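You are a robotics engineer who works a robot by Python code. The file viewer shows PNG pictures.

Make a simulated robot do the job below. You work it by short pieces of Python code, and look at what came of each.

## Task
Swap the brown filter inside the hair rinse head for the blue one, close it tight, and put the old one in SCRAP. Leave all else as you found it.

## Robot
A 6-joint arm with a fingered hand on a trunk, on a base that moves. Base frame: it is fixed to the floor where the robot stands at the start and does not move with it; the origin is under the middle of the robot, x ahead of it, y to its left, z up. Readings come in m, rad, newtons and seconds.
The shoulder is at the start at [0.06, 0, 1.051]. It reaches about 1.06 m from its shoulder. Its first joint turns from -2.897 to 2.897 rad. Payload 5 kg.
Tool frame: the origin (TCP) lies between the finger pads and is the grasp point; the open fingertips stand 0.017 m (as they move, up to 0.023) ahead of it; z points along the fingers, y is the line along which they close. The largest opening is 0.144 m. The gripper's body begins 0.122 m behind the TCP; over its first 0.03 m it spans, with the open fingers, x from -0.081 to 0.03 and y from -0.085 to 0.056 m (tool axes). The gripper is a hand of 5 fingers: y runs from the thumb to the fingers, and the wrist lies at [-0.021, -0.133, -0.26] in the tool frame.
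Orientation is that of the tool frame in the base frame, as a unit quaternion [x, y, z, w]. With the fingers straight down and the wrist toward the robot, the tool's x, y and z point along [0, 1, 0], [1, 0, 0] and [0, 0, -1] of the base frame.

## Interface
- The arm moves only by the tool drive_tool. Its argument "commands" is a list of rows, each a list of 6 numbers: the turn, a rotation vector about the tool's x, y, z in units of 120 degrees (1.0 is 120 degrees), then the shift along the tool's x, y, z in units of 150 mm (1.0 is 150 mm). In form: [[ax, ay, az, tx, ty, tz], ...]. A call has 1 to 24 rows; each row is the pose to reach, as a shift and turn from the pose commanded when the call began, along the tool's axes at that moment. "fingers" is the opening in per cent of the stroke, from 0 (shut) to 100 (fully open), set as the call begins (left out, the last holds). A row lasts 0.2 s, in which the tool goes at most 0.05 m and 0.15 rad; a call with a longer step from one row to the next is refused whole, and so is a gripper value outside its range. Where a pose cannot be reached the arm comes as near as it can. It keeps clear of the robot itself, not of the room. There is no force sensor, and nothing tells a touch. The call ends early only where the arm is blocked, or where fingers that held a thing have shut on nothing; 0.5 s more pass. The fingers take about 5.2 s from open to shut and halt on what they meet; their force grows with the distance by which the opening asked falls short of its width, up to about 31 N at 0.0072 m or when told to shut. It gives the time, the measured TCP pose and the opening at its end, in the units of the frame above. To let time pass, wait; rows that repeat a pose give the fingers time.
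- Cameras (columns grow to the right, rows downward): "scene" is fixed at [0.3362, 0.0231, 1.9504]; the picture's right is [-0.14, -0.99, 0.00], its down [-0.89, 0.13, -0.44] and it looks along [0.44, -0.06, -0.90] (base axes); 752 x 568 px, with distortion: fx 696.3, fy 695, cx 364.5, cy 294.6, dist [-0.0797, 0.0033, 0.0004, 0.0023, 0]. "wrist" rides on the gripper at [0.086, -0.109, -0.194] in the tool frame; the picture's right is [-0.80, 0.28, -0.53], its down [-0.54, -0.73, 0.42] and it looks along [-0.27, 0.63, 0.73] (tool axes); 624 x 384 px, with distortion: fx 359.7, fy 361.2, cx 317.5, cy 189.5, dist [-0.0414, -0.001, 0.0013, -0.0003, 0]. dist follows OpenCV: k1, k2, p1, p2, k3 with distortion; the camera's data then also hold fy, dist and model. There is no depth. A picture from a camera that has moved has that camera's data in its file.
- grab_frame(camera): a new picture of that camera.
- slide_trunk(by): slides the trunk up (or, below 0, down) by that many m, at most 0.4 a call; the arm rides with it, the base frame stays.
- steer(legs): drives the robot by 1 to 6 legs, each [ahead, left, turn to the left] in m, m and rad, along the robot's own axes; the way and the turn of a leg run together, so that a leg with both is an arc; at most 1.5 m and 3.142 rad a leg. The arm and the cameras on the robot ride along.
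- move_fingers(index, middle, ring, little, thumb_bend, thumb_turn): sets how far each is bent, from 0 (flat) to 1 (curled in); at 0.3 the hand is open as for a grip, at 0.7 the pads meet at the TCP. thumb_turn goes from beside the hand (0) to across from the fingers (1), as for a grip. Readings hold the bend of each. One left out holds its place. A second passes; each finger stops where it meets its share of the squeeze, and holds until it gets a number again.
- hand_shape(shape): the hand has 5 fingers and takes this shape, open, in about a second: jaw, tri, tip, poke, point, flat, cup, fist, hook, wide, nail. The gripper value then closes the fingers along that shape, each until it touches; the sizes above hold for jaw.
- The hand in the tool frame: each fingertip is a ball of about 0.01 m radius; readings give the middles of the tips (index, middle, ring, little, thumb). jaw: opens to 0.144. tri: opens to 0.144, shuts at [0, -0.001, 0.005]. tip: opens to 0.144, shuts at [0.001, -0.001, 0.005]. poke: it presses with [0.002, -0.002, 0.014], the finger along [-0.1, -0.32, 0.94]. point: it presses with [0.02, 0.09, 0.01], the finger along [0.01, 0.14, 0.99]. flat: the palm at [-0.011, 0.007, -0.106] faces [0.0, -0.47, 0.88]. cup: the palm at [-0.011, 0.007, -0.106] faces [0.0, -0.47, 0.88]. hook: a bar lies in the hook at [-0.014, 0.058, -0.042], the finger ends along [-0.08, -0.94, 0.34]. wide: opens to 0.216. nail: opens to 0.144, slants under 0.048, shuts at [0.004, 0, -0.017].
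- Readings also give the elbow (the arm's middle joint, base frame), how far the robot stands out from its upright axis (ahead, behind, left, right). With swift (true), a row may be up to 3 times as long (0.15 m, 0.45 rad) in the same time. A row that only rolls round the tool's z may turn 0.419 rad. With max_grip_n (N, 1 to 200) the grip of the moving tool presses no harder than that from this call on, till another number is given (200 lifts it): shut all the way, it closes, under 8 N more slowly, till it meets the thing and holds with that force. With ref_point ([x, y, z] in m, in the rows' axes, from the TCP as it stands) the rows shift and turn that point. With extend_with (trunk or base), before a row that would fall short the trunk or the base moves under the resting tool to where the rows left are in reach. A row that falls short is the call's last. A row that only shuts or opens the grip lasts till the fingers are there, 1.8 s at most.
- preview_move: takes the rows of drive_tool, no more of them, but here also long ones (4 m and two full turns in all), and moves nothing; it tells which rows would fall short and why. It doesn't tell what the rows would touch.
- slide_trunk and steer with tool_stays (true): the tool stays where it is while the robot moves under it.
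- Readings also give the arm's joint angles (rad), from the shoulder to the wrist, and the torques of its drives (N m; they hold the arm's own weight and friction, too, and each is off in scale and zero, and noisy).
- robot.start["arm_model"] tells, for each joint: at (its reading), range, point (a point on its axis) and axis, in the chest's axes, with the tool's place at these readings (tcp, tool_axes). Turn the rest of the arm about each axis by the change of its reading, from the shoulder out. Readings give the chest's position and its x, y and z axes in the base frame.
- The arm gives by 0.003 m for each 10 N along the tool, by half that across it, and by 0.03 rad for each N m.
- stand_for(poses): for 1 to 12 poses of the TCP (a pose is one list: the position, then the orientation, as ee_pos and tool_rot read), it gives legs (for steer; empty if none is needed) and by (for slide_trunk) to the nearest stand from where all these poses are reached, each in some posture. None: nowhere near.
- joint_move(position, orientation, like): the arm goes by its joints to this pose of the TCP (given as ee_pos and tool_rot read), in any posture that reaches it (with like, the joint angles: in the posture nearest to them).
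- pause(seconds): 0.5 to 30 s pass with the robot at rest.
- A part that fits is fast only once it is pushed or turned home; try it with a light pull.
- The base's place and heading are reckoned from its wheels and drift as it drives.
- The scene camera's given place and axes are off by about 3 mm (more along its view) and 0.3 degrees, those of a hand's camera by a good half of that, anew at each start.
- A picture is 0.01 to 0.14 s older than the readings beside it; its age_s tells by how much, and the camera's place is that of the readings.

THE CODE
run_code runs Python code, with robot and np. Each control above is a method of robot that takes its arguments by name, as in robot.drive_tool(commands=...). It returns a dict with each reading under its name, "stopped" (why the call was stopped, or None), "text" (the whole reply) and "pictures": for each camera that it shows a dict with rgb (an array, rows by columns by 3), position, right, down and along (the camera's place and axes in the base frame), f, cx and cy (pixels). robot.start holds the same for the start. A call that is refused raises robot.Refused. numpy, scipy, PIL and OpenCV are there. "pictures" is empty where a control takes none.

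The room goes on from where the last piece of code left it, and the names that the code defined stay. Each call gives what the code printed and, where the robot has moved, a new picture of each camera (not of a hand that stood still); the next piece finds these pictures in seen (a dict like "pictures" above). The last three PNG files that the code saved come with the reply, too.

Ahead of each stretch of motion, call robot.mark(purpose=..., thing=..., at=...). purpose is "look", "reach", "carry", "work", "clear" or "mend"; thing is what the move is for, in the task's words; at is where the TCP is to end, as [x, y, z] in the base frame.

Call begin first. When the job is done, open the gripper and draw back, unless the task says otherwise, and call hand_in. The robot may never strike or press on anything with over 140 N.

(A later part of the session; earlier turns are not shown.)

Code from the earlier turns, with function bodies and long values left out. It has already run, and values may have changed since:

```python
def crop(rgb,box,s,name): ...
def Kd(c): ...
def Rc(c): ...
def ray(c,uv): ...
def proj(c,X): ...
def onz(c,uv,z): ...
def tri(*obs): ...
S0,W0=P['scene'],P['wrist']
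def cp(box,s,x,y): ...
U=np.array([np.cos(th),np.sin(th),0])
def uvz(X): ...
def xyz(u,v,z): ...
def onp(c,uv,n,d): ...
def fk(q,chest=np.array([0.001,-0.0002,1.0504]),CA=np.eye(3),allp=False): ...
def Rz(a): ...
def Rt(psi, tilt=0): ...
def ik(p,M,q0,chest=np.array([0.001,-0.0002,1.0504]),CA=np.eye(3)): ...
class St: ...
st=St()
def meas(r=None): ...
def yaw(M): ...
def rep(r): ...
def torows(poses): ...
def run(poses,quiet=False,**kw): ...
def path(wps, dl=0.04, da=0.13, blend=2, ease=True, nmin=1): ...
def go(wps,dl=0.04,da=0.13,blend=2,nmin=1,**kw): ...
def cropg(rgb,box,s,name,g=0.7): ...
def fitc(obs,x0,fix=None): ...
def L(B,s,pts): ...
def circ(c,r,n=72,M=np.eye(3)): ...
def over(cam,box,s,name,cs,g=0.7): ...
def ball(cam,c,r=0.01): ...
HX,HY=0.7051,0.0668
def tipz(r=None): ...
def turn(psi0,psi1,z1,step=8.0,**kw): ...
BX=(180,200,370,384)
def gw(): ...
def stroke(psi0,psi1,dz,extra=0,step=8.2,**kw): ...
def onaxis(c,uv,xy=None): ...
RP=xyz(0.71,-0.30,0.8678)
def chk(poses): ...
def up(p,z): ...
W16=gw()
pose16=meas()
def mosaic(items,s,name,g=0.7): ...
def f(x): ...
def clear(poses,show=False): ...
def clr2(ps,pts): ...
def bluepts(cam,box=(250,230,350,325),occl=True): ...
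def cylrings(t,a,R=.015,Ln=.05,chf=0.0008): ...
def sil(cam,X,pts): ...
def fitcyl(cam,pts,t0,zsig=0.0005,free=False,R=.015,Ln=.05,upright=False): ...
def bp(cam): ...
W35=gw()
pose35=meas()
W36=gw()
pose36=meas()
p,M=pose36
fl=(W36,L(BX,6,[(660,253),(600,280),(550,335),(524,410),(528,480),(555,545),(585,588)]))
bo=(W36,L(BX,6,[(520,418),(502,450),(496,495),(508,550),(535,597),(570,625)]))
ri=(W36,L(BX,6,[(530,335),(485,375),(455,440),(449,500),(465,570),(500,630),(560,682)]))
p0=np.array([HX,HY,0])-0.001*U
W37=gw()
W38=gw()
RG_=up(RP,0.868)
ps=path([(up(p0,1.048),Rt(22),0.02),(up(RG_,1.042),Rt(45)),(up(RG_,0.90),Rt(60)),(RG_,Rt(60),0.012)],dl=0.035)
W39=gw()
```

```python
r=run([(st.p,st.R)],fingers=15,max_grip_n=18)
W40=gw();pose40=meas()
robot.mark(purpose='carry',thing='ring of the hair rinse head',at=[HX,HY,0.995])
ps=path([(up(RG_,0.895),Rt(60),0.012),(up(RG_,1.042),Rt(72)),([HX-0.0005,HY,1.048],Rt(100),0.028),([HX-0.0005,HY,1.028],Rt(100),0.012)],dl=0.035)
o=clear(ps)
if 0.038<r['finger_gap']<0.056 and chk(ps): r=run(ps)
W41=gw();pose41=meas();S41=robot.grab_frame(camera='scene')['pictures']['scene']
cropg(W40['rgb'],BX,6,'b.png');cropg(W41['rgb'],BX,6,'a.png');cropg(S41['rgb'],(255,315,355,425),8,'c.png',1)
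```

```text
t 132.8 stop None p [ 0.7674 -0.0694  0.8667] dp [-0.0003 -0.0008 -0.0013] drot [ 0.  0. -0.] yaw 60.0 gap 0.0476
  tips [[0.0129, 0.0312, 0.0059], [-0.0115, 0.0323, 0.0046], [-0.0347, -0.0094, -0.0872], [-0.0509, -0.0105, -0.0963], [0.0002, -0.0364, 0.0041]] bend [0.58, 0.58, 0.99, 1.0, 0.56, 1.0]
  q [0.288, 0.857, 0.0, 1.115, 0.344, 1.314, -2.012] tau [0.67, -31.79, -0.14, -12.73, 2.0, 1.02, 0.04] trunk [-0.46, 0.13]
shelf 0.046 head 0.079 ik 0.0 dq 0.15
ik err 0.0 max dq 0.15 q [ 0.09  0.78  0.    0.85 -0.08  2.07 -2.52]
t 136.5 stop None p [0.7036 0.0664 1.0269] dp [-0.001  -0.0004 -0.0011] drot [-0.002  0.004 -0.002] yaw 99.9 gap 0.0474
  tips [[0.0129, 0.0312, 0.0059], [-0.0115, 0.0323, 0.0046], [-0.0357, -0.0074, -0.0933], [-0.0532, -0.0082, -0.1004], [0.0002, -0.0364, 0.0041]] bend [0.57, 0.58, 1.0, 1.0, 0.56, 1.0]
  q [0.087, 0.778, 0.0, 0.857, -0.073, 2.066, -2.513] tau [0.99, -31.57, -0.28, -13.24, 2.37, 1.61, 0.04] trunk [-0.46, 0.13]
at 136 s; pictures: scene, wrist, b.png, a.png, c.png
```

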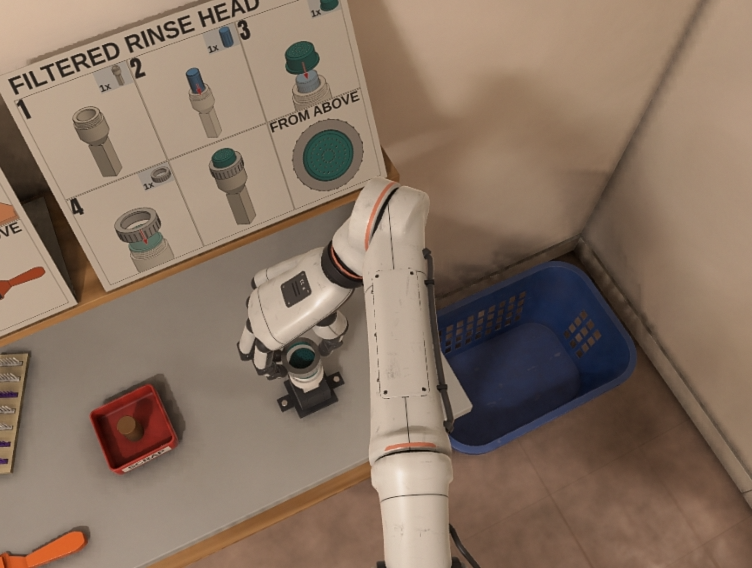

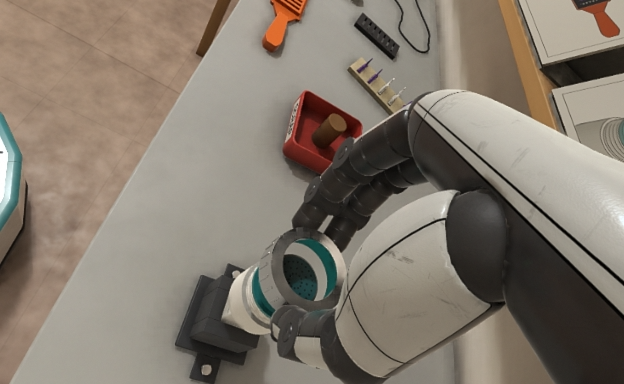

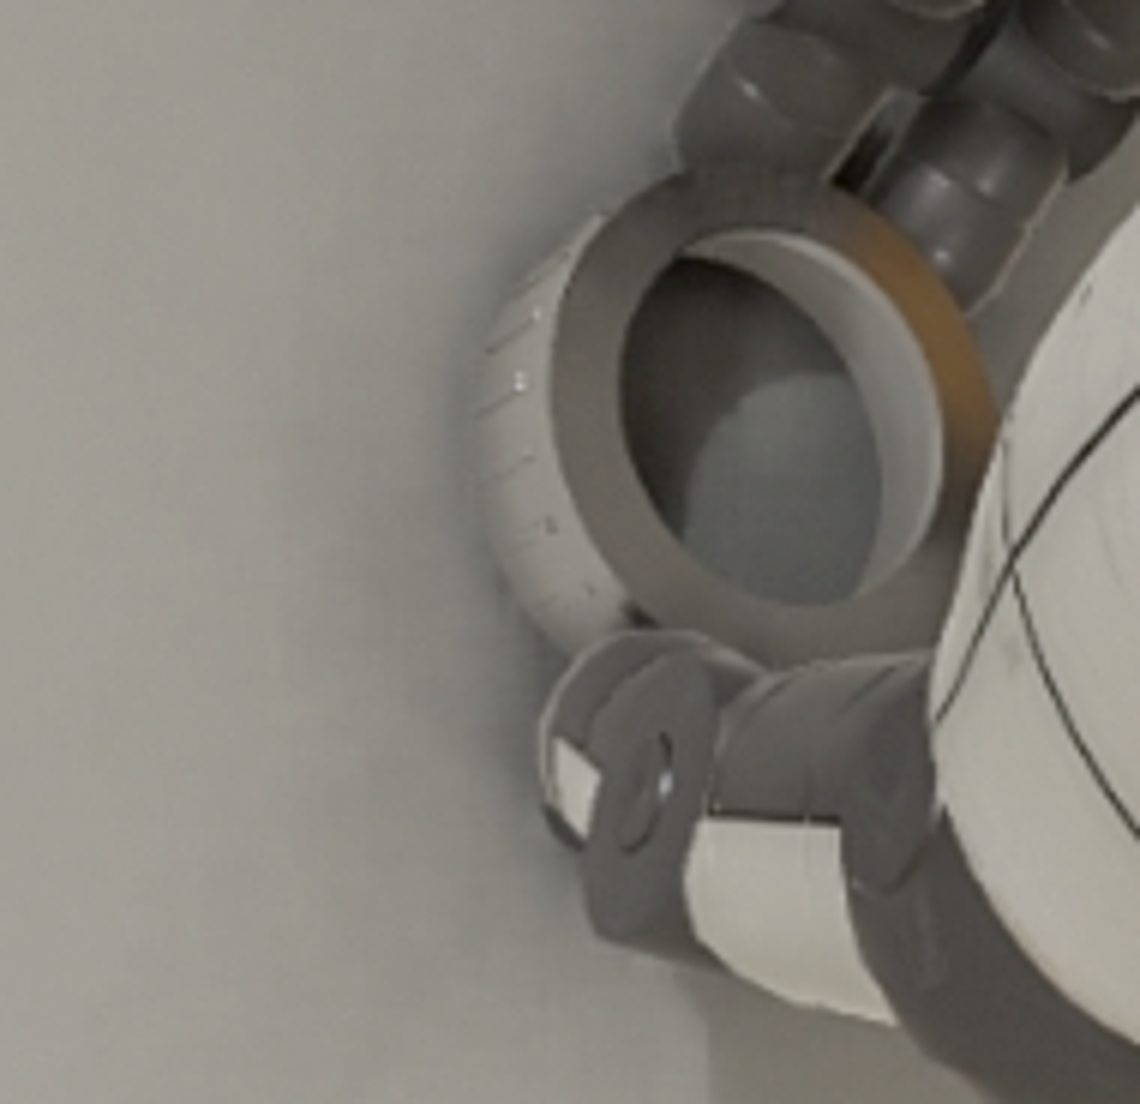

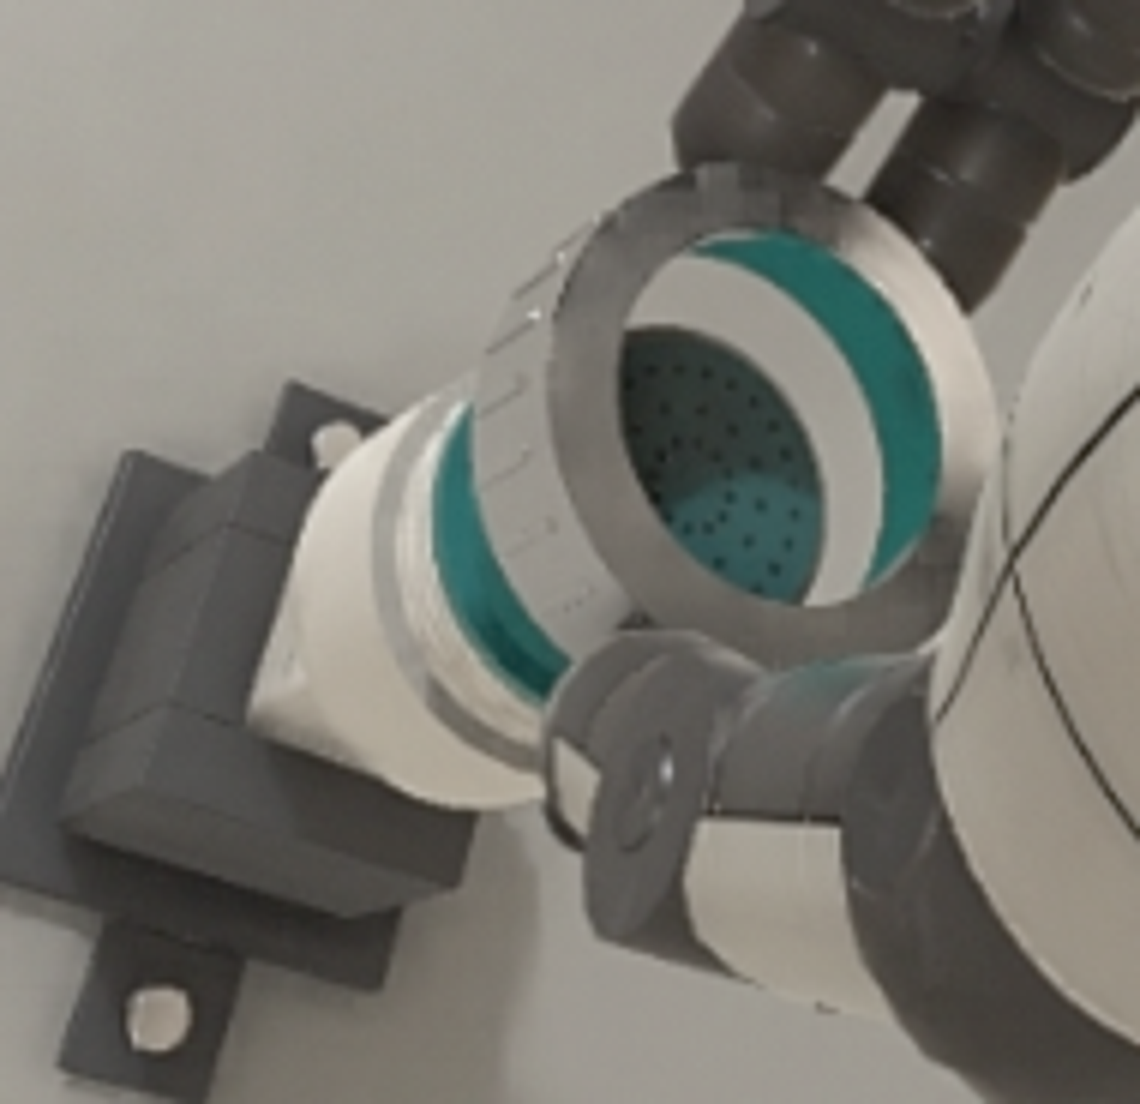

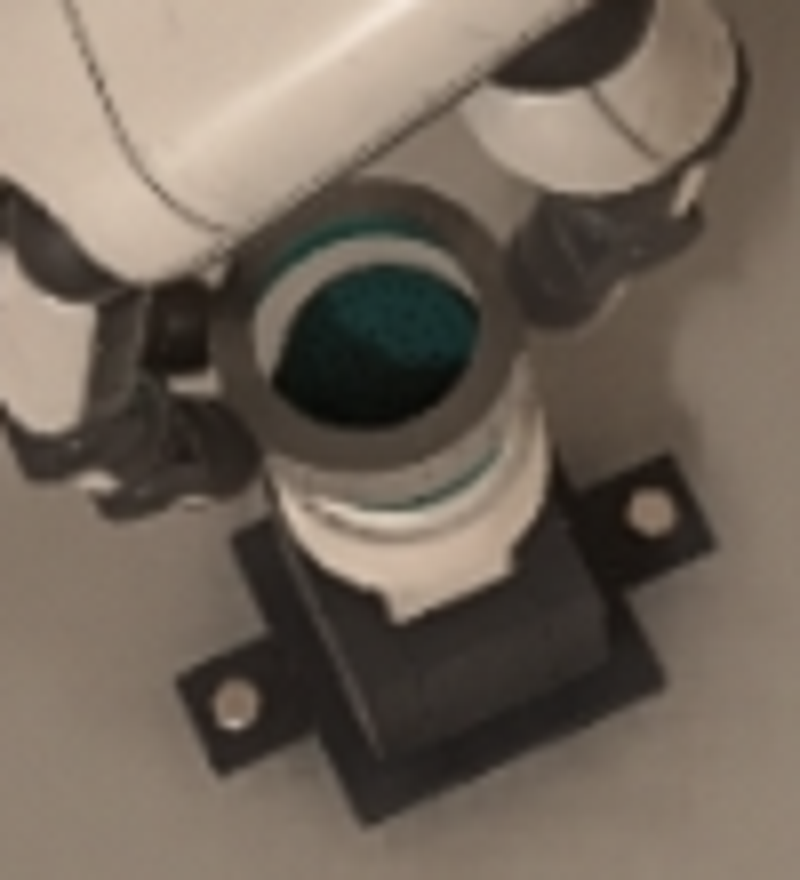

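```python
p,M=pose41
ri=(W41,L(BX,6,[(755,227),(690,243),(640,295),(617,380),(630,465),(670,540),(730,588),(805,608),(875,585),(925,530),(943,450),(925,360),(880,290),(820,245)]))
for dz in (0.003,0.004,0.005):
    x,e=fitc([ri],[HX,HY,1.03,.02],{2:p[2]+dz});print('ring',x,e)
cc=onz(W41,cp(BX,6,692,485),1.005);print('cap',cc)
fl=(W41,L(BX,6,[(465,408),(440,455),(432,520),(445,585),(480,650),(540,700)]));print(fitc([fl],[HX,HY,.985,.02],{2:.985}))
print('scene ring',onz(S41,cp((255,315),8,367,322),p[2]+0.004),'cap',onz(S0,cp((250,320),8,428,306),1.005),onz(S41,cp((255,315),8,388,347),1.005))
```

```text
ring [0.7017 0.0648 1.0299 0.0203] 0.00012
ring [0.7014 0.0641 1.0309 0.0202] 0.00012
ring [0.701  0.0635 1.0319 0.0201] 0.00012
cap [0.7045 0.0646 1.005 ]
(array([0.7037, 0.064 , 0.985 , 0.0225]), 9e-05)
scene ring [0.7022 0.0626 1.0309] cap [0.7073 0.0604 1.005 ] [0.7071 0.0604 1.005 ]
at 136 s; pictures: none, as the robot has not moved
```

```python
p0=st.p+np.array([0.0022,-0.001,0])
r=run([(up(p0,z),Rt(100)) for z in (1.025,1.02,1.014,1.009,1.005,1.002,0.999,0.9965,0.9945,0.9932)])
W42=gw();pose42=meas()
cropg(W42['rgb'],BX,6,'a.png')
```

```text
t 138.8 stop None p [0.7063 0.0655 0.9967] dp [-0.0005 -0.0003  0.0035] drot [ 0.    -0.002 -0.002] yaw 99.9 gap 0.0464
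  tips [[0.0119, 0.0327, 0.0052], [-0.0115, 0.0323, 0.0046], [-0.0351, -0.0065, -0.0933], [-0.0522, -0.0082, -0.1009], [-0.0002, -0.0366, 0.0043]] bend [0.58, 0.58, 1.0, 1.0, 0.56, 1.0]
  q [0.093, 0.784, 0.0, 0.922, -0.028, 1.976, -2.513] tau [0.99, -28.39, -0.21, -11.34, 1.35, 0.99, 0.05] trunk [-0.46, 0.13]
at 139 s; pictures: scene, wrist, a.png
```

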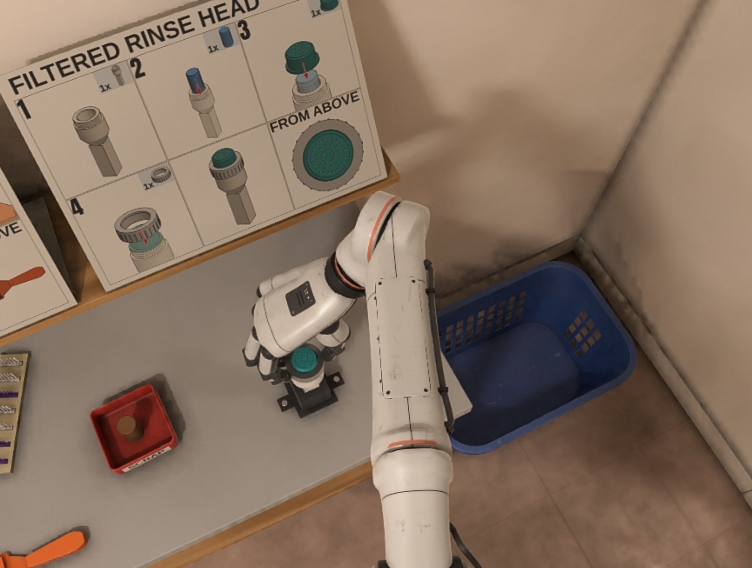

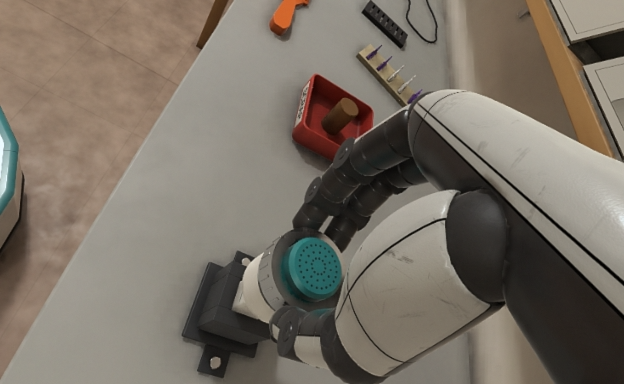

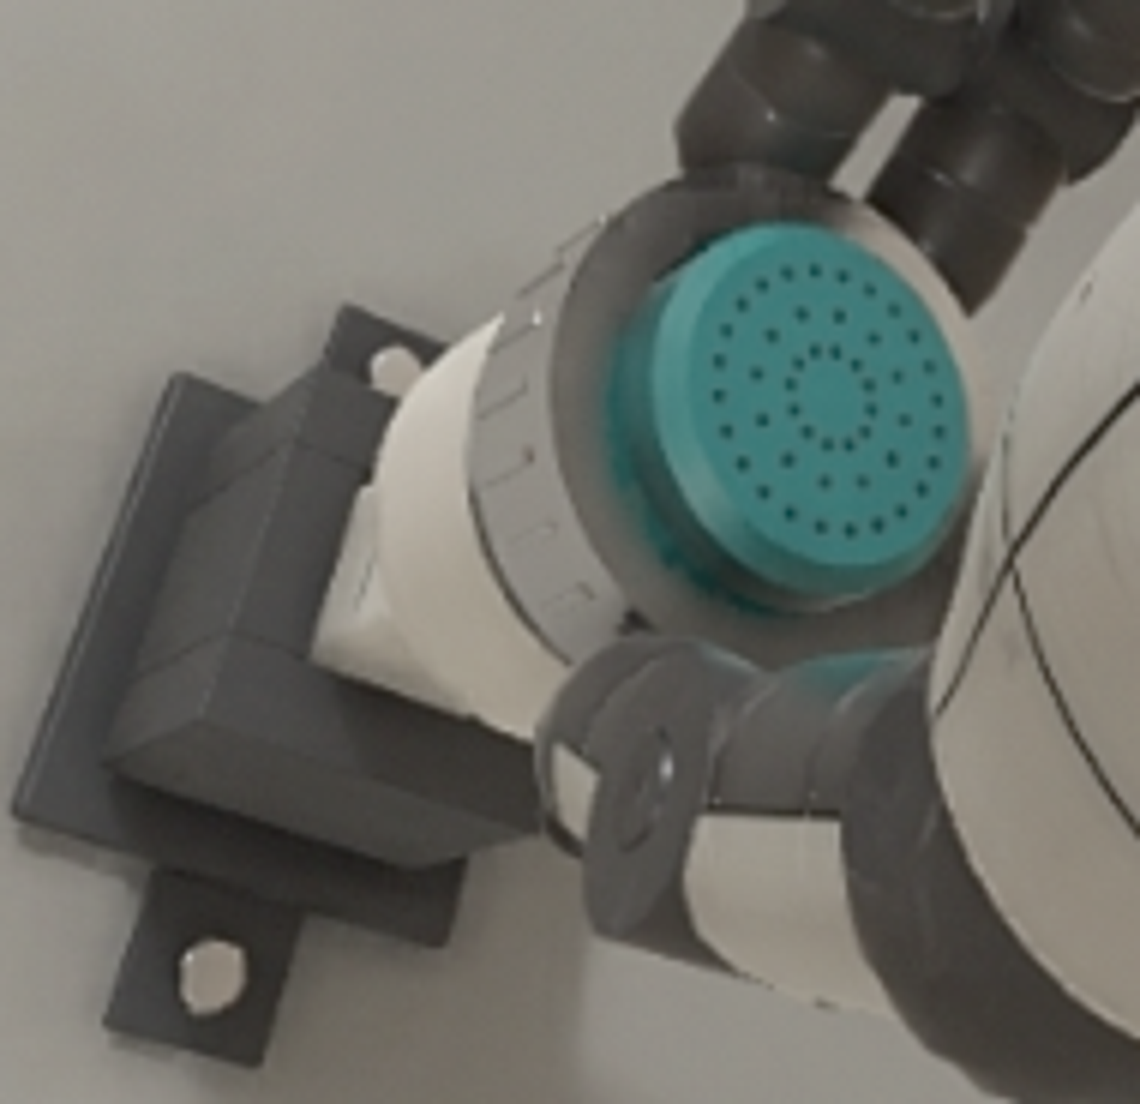

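```python
AXc=np.array([0.7055,0.0666,0])
def screw(psi0,psi1,dz,step=8.2,**kw):
    n=int(np.ceil(abs(psi1-psi0)/step));z0=st.p[2];off=up(st.p-AXc,0)
    f=np.r_[(np.arange(1,n+1)-.5)/n,1]
    return run([(up(AXc+Rz(np.radians((psi1-psi0)*t))@off,z0+dz*t),Rt(psi0+(psi1-psi0)*t)) for t in f],**kw)
robot.mark(purpose='work',thing='ring of the hair rinse head',at=[HX,HY,0.992])
r=screw(100,-88,-0.0008)
W43=gw();pose43=meas()
cropg(W43['rgb'],BX,6,'a.png')
```

```text
t 144.3 stop None p [0.7034 0.0667 0.9944] dp [-0.0009 -0.0009  0.002 ] drot [-0.004 -0.002 -0.001] yaw -88.1 gap 0.0471
  tips [[0.0119, 0.0327, 0.0052], [-0.0115, 0.0323, 0.0046], [-0.0351, -0.0065, -0.0933], [-0.0522, -0.0082, -0.1009], [-0.0002, -0.036, 0.004]] bend [0.58, 0.58, 1.0, 1.0, 0.56, 1.0]
  q [-0.312, 0.627, 0.0, 1.183, -1.216, 1.868, 1.34] tau [-0.99, -26.5, -0.35, -11.57, -1.13, -0.09, -0.01] trunk [-0.46, 0.13]
at 144 s; pictures: scene, wrist, a.png
```

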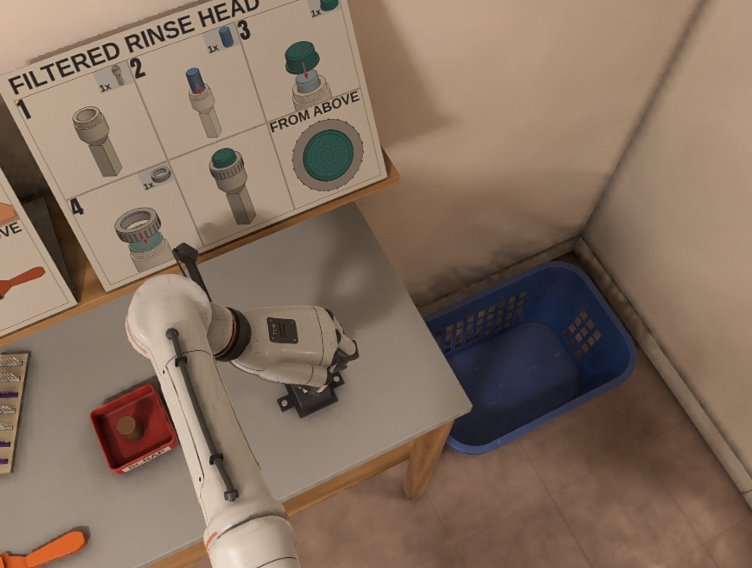

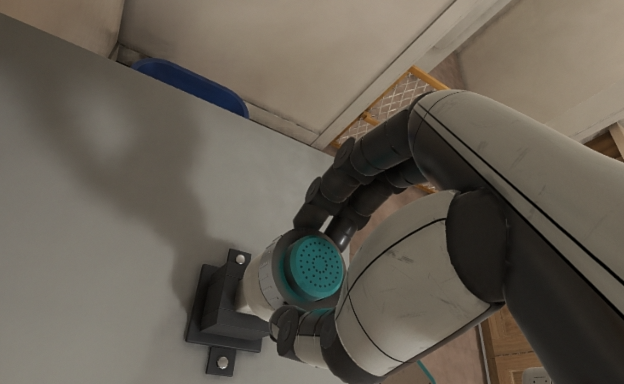

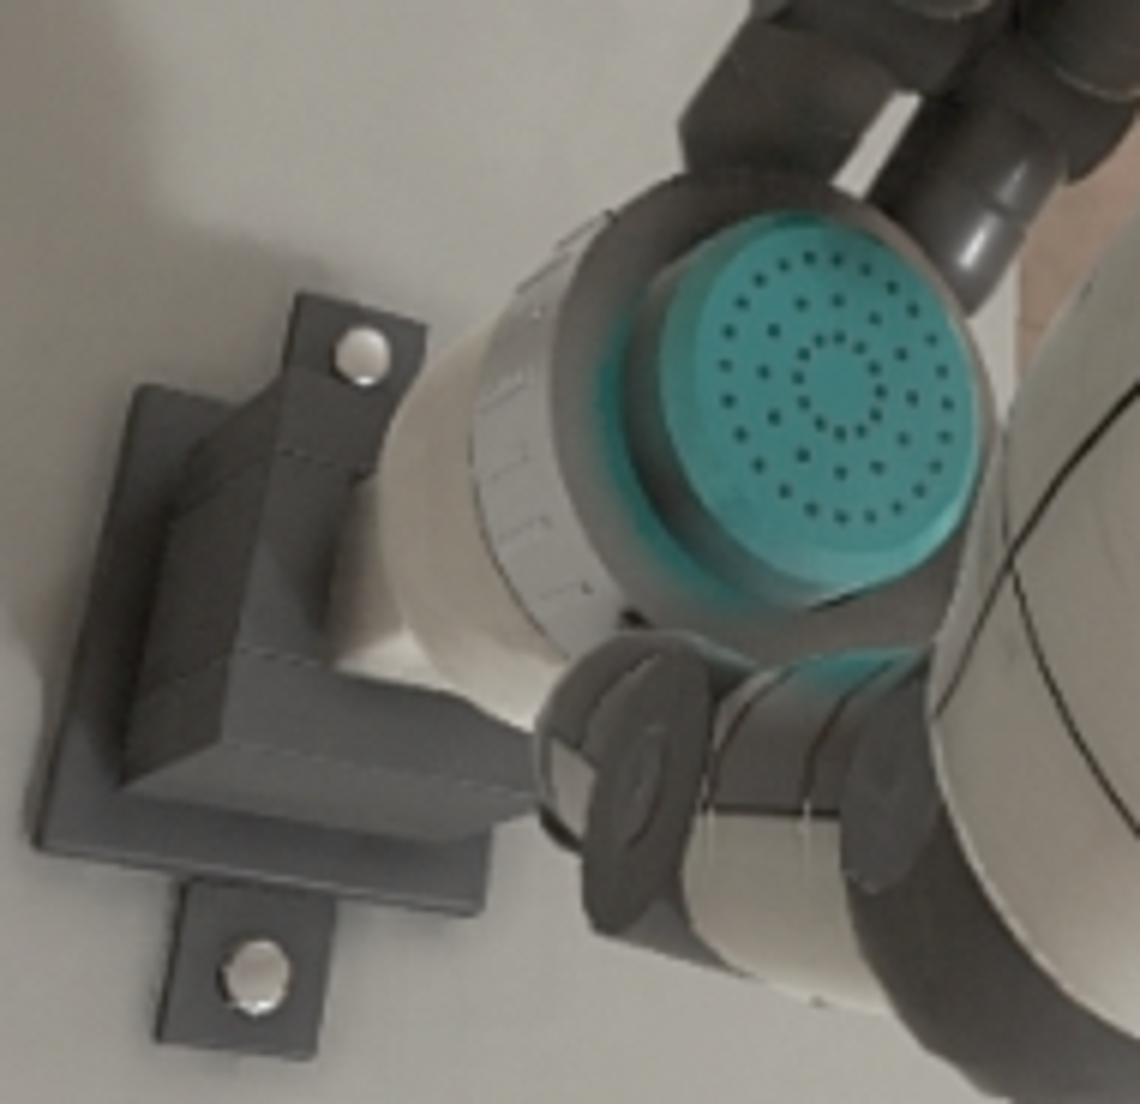

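```python
def regrip(z,psi0=-88,psi1=100,N=18):
    robot.mark(purpose='reach',thing='ring of the hair rinse head',at=[HX,HY,z])
    run([(st.p,st.R)],fingers=48,quiet=True)
    n=int(np.ceil(abs(psi1-psi0)/16));a=st.p.copy();b=up(AXc,z)
    run([(a+(b-a)*min(1,3*t),Rt(psi0+(psi1-psi0)*t)) for t in np.r_[(np.arange(1,n+1)-.5)/n,1]])
    robot.mark(purpose='work',thing='ring of the hair rinse head',at=[HX,HY,z-0.0017])
    return run([(st.p,st.R)],fingers=15,max_grip_n=N)
r=regrip(0.9925)
W44=gw()
r=screw(100,-88,-0.002)
W45=gw();pose45=meas()
cropg(W44['rgb'],BX,6,'b.png');cropg(W45['rgb'],BX,6,'a.png')
```

```text
t 149.4 stop None p [0.7043 0.0668 0.9933] dp [-0.0012  0.0002  0.0008] drot [ 0.002 -0.004 -0.002] yaw 99.9 gap 0.0695
  tips [[0.0125, 0.0439, 0.0051], [-0.0119, 0.0452, 0.0057], [-0.0343, -0.0101, -0.079], [-0.0512, -0.0115, -0.0875], [-0.0007, -0.046, 0.0044]] bend [0.51, 0.51, 0.95, 0.96, 0.51, 1.0]
  q [0.091, 0.782, 0.0, 0.934, -0.021, 1.963, -2.513] tau [-0.06, -31.44, -0.3, -13.44, 2.26, 1.71, 0.12] trunk [-0.46, 0.13]
t 150.7 stop None p [0.7042 0.0668 0.9932] dp [-0.0013  0.0002  0.0007] drot [ 0.002  0.002 -0.004] yaw 99.8 gap 0.0471
  tips [[0.0134, 0.0334, 0.005], [-0.0131, 0.0329, 0.0064], [-0.035, -0.0097, -0.0855], [-0.0508, -0.0099, -0.0939], [-0.0003, -0.0346, 0.0039]] bend [0.57, 0.57, 0.99, 1.0, 0.57, 1.0]
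  q [0.091, 0.785, 0.0, 0.929, -0.023, 1.969, -2.51] tau [0.08, -31.67, -0.36, -13.28, 2.2, 1.74, 0.07] trunk [-0.46, 0.13]
t 156.0 stop None p [0.7049 0.0653 0.9902] dp [-0.0006 -0.0013 -0.0003] drot [-0.008 -0.006 -0.007] yaw -88.4 gap 0.0464
  tips [[0.0117, 0.0329, 0.0064], [-0.0125, 0.033, 0.0057], [-0.0351, -0.0054, -0.0932], [-0.0524, -0.0082, -0.1005], [0.0008, -0.0362, 0.0044]] bend [0.57, 0.57, 1.0, 1.0, 0.57, 1.0]
  q [-0.312, 0.632, 0.0, 1.185, -1.216, 1.862, 1.354] tau [-0.93, -29.55, -0.47, -13.99, -2.16, -0.21, 0.04] trunk [-0.46, 0.13]
at 156 s; pictures: scene, wrist, b.png, a.png
```

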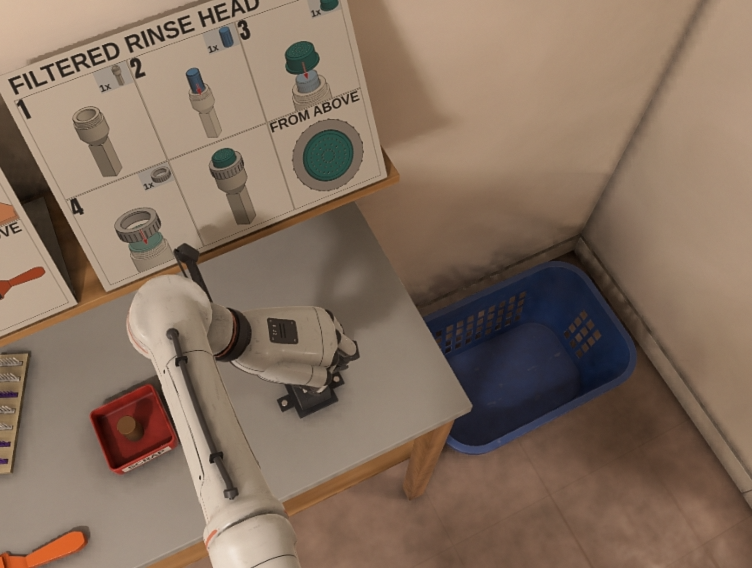

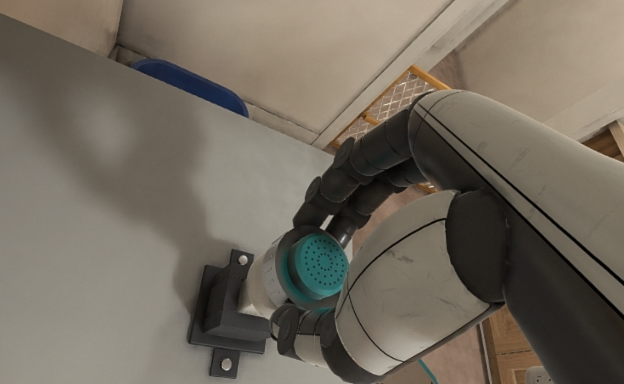

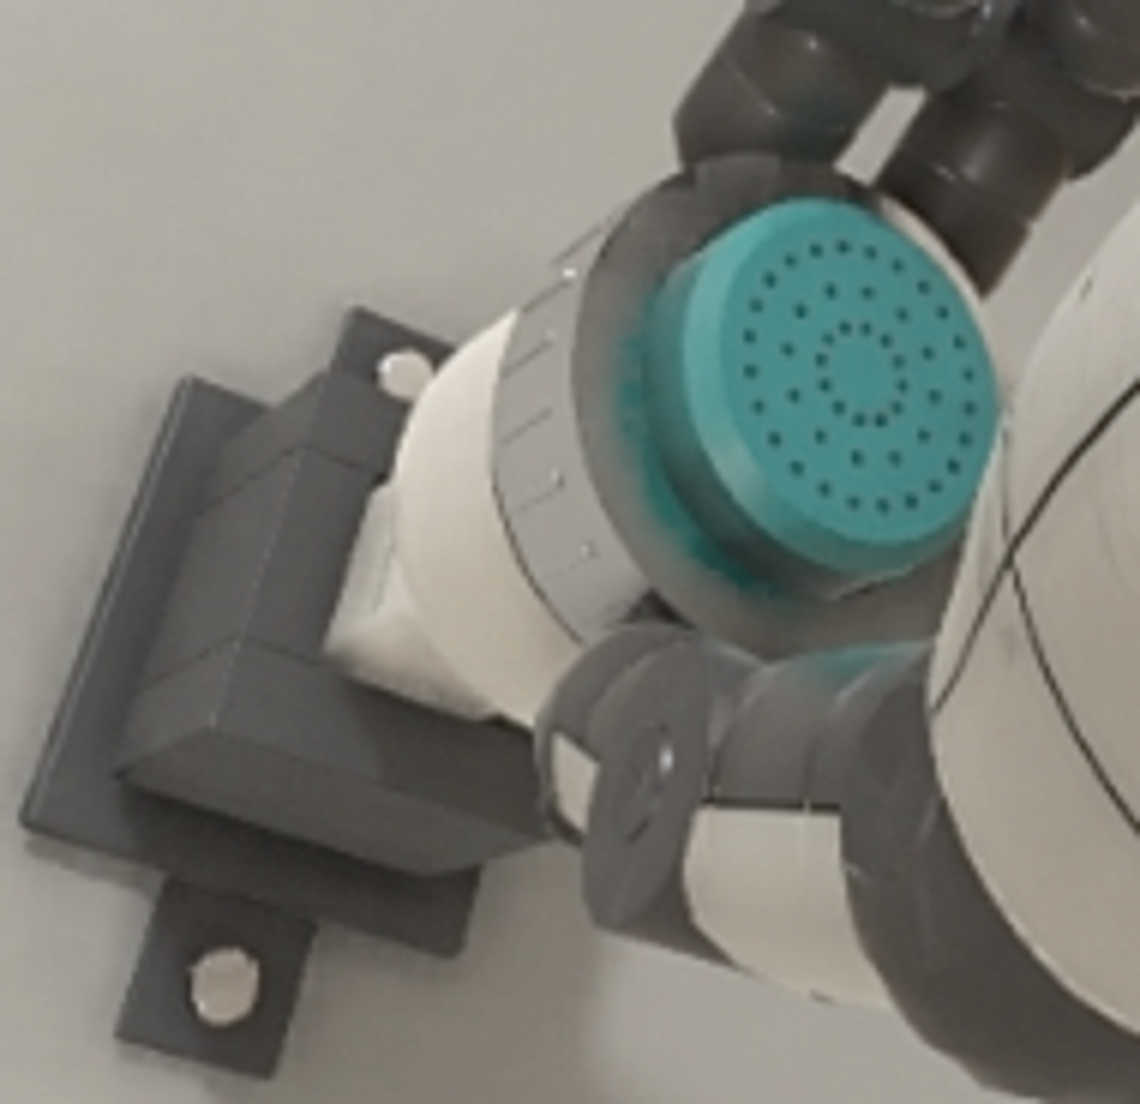

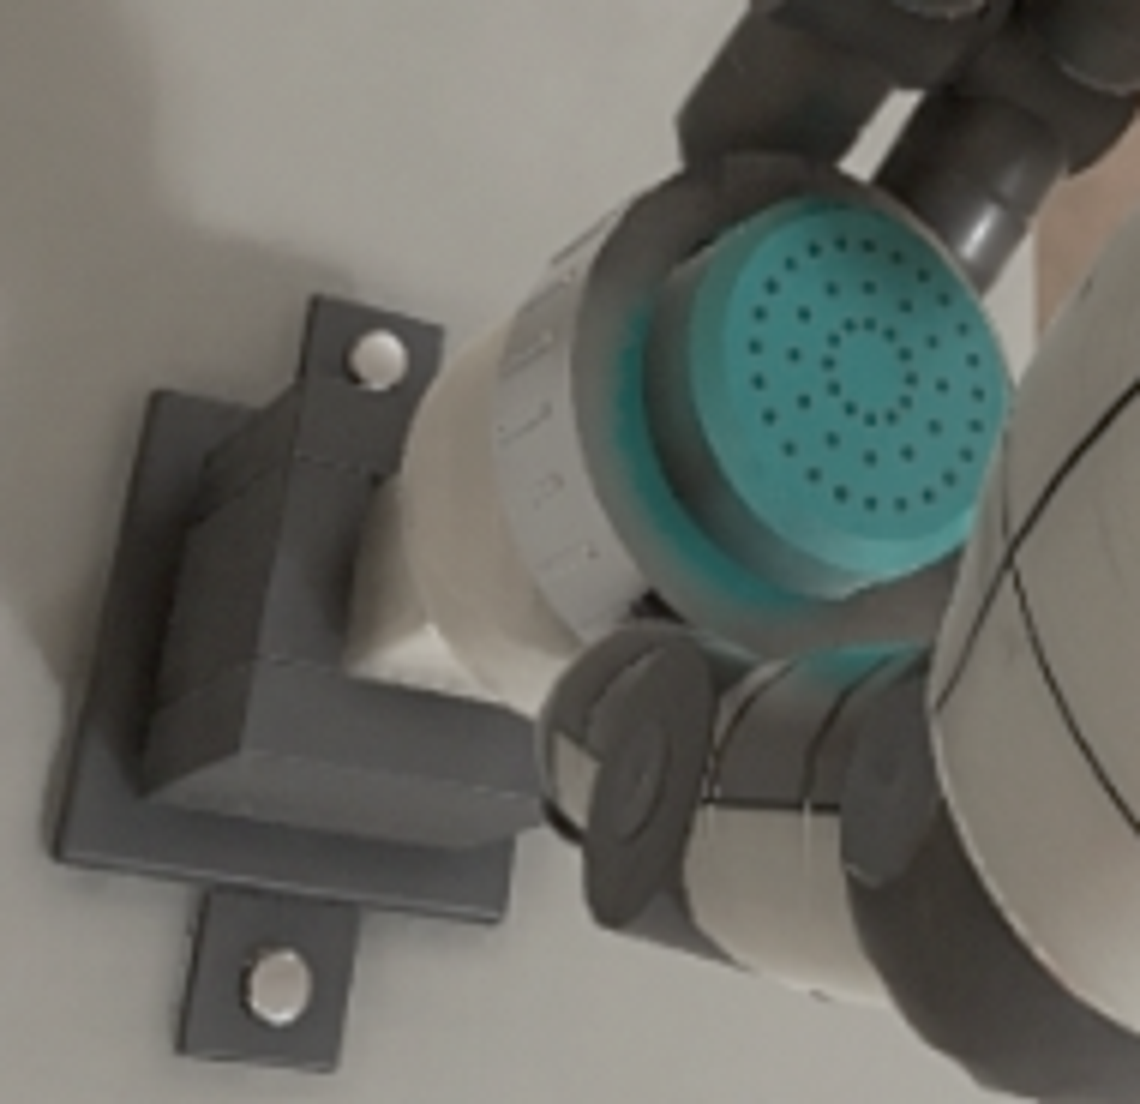

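```python
AXc=np.array([0.7059,0.0666,0])
r=regrip(0.9908)
W46=gw()
r=screw(100,-88,-0.002)
W47=gw();pose47=meas()
cropg(W46['rgb'],BX,6,'b.png');cropg(W47['rgb'],BX,6,'a.png')
```

```text
t 161.2 stop None p [0.7042 0.0669 0.9922] dp [-0.0017  0.0003  0.0014] drot [-0.002 -0.004 -0.002] yaw 99.9 gap 0.0691
  tips [[0.0125, 0.0439, 0.0057], [-0.0126, 0.0447, 0.0064], [-0.0347, -0.0106, -0.0792], [-0.052, -0.0123, -0.0877], [0.0001, -0.0461, 0.0031]] bend [0.51, 0.51, 0.95, 0.96, 0.51, 1.0]
  q [0.091, 0.778, 0.0, 0.939, -0.016, 1.957, -2.513] tau [0.02, -31.31, -0.28, -13.52, 2.26, 1.71, 0.14] trunk [-0.46, 0.13]
t 162.5 stop None p [0.7039 0.0658 0.9908] dp [-0.002  -0.0008  0.    ] drot [ 0.     0.    -0.004] yaw 99.8 gap 0.0481
  tips [[0.0133, 0.0326, 0.0043], [-0.0137, 0.0332, 0.0057], [-0.0358, -0.0099, -0.0867], [-0.0516, -0.01, -0.0956], [0.0004, -0.0364, 0.0041]] bend [0.57, 0.57, 0.98, 1.0, 0.56, 1.0]
  q [0.091, 0.784, 0.0, 0.932, -0.019, 1.963, -2.512] tau [-0.33, -31.27, -0.19, -13.77, 2.43, 1.84, 0.14] trunk [-0.46, 0.13]
t 167.6 stop None p [0.706  0.066  0.9886] dp [ 0.0001 -0.0006 -0.0002] drot [-0.004 -0.008  0.001] yaw -87.9 gap 0.0468
  tips [[0.0125, 0.0323, 0.0059], [-0.0137, 0.0332, 0.0057], [-0.0352, -0.0055, -0.0931], [-0.0521, -0.0074, -0.1002], [-0.0011, -0.0364, 0.0044]] bend [0.57, 0.57, 1.0, 1.0, 0.57, 1.0]
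  q [-0.312, 0.63, 0.0, 1.189, -1.211, 1.854, 1.358] tau [-1.06, -29.69, -0.12, -13.7, -1.73, -0.38, 0.1] trunk [-0.46, 0.13]
at 168 s; pictures: scene, wrist, b.png, a.png
```

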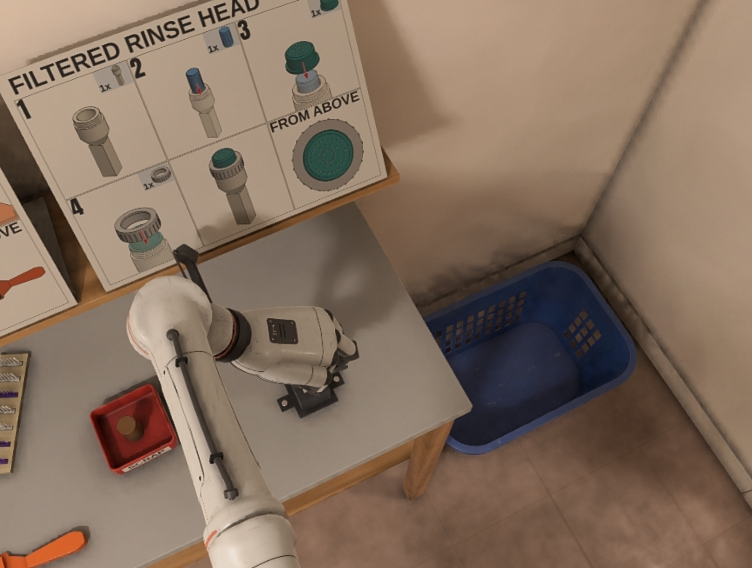

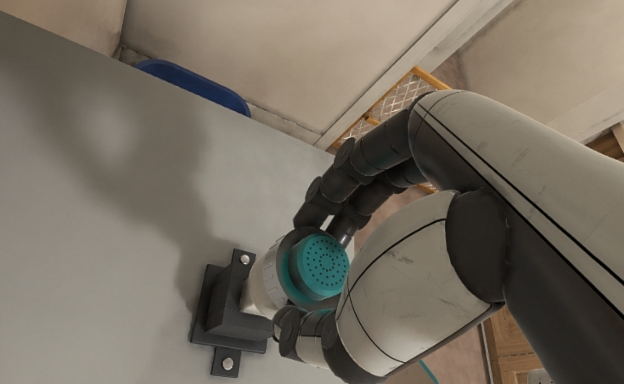

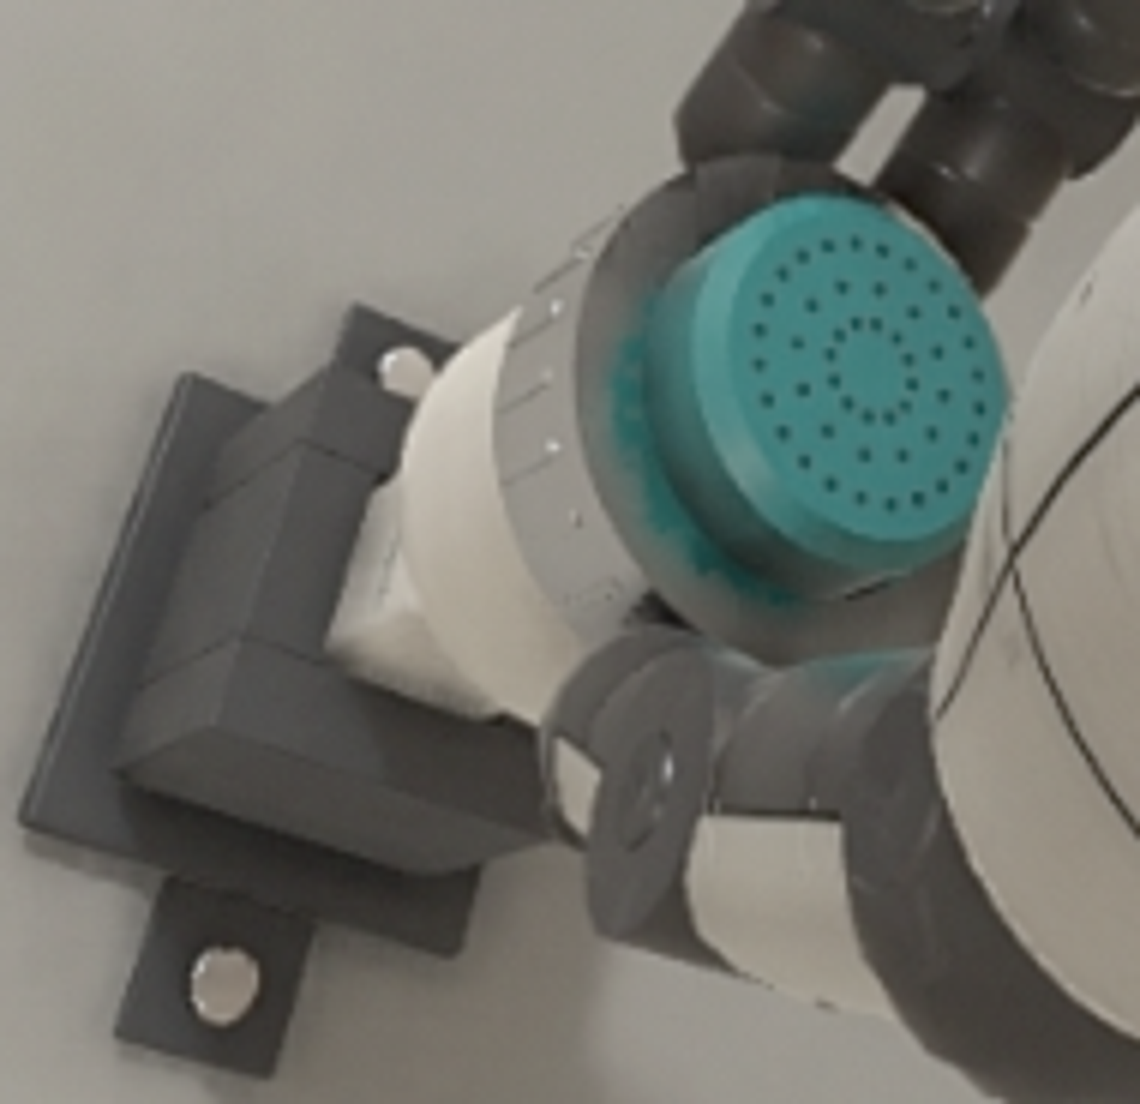

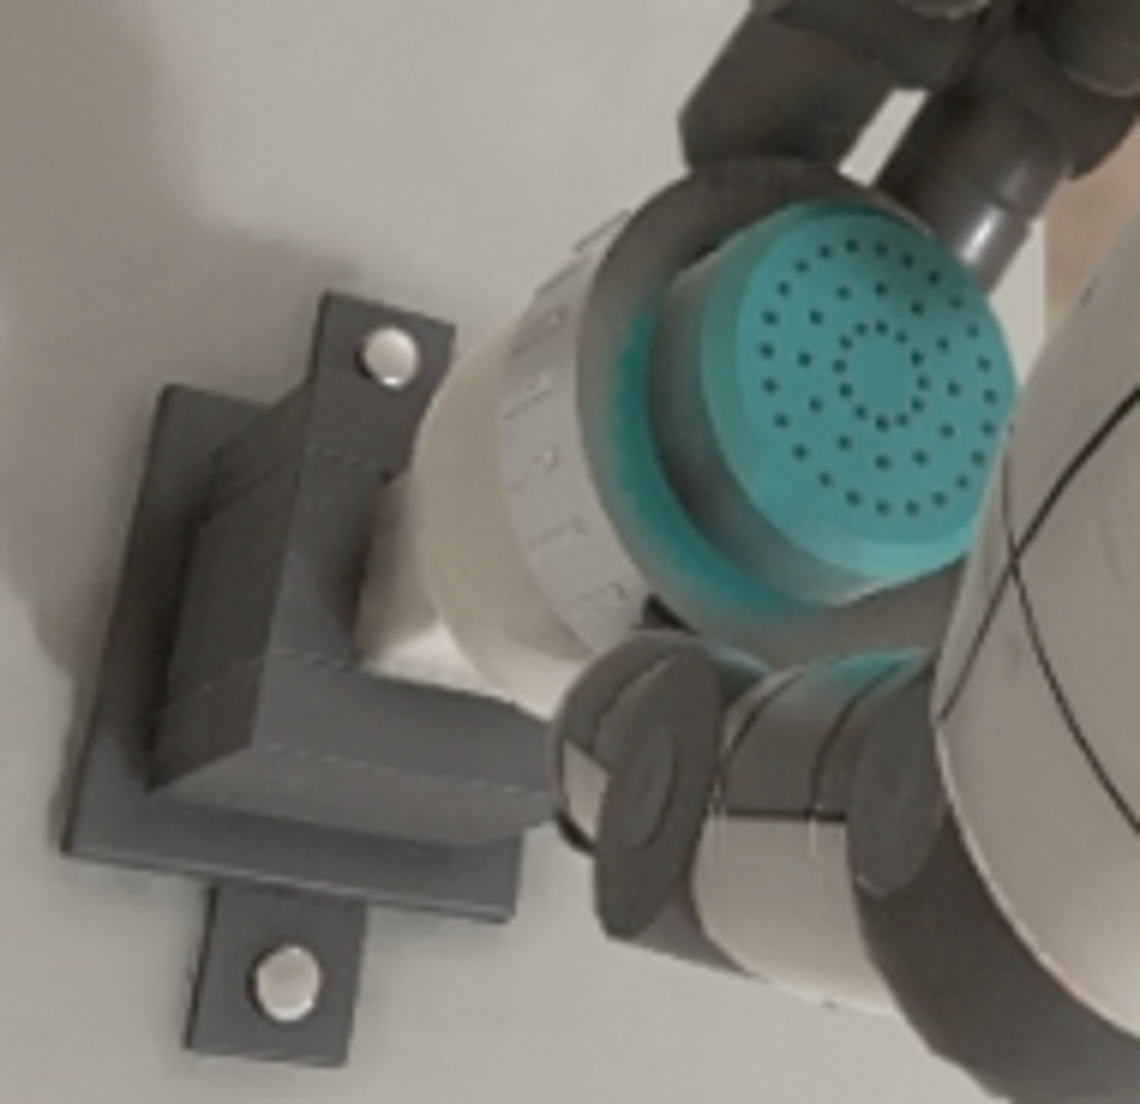

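```python
AXc=np.array([0.7055,0.0666,0])
r=regrip(0.989,N=25)
W48=gw()
r=screw(100,-35,-0.0014)
W49=gw();pose49=meas()
cropg(W48['rgb'],BX,6,'b.png');cropg(W49['rgb'],BX,6,'a.png')
```

```text
t 172.8 stop None p [0.7049 0.0662 0.989 ] dp [-0.0006 -0.0004  0.    ] drot [ 0.    -0.002 -0.002] yaw 99.9 gap 0.0684
  tips [[0.0115, 0.0437, 0.0056], [-0.0139, 0.0452, 0.0067], [-0.0345, -0.0097, -0.0784], [-0.051, -0.0116, -0.0877], [-0.0005, -0.0456, 0.0045]] bend [0.51, 0.51, 0.95, 0.96, 0.51, 1.0]
  q [0.093, 0.785, 0.0, 0.935, -0.017, 1.96, -2.517] tau [-0.08, -31.59, -0.23, -13.6, 2.28, 1.77, 0.12] trunk [-0.46, 0.13]
t 174.2 stop None p [0.7048 0.0648 0.9883] dp [-0.0007 -0.0018 -0.0007] drot [ 0.002  0.004 -0.004] yaw 99.8 gap 0.0445
  tips [[0.013, 0.0328, 0.0061], [-0.0114, 0.033, 0.0058], [-0.0351, -0.0103, -0.0862], [-0.0516, -0.0098, -0.095], [-0.0003, -0.0359, 0.0038]] bend [0.57, 0.57, 0.99, 1.0, 0.56, 1.0]
  q [0.091, 0.787, 0.0, 0.932, -0.021, 1.965, -2.513] tau [0.59, -32.42, -0.24, -13.65, 2.44, 1.8, 0.11] trunk [-0.46, 0.13]
t 178.2 stop None p [0.7051 0.0655 0.9878] dp [-0.0004 -0.0011  0.0002] drot [-0.002 -0.005  0.003] yaw -34.8 gap 0.0442
  tips [[0.013, 0.0328, 0.0061], [-0.0128, 0.0319, 0.0058], [-0.0353, -0.006, -0.0933], [-0.0527, -0.0082, -0.1007], [0.001, -0.035, 0.0045]] bend [0.58, 0.58, 1.0, 1.0, 0.56, 1.0]
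  q [-0.234, 0.304, 0.0, 1.679, -0.922, 0.942, 0.983] tau [-1.03, -24.3, -0.39, -15.25, -1.5, -0.83, 0.09] trunk [-0.46, 0.13]
at 178 s; pictures: scene, wrist, b.png, a.png
```

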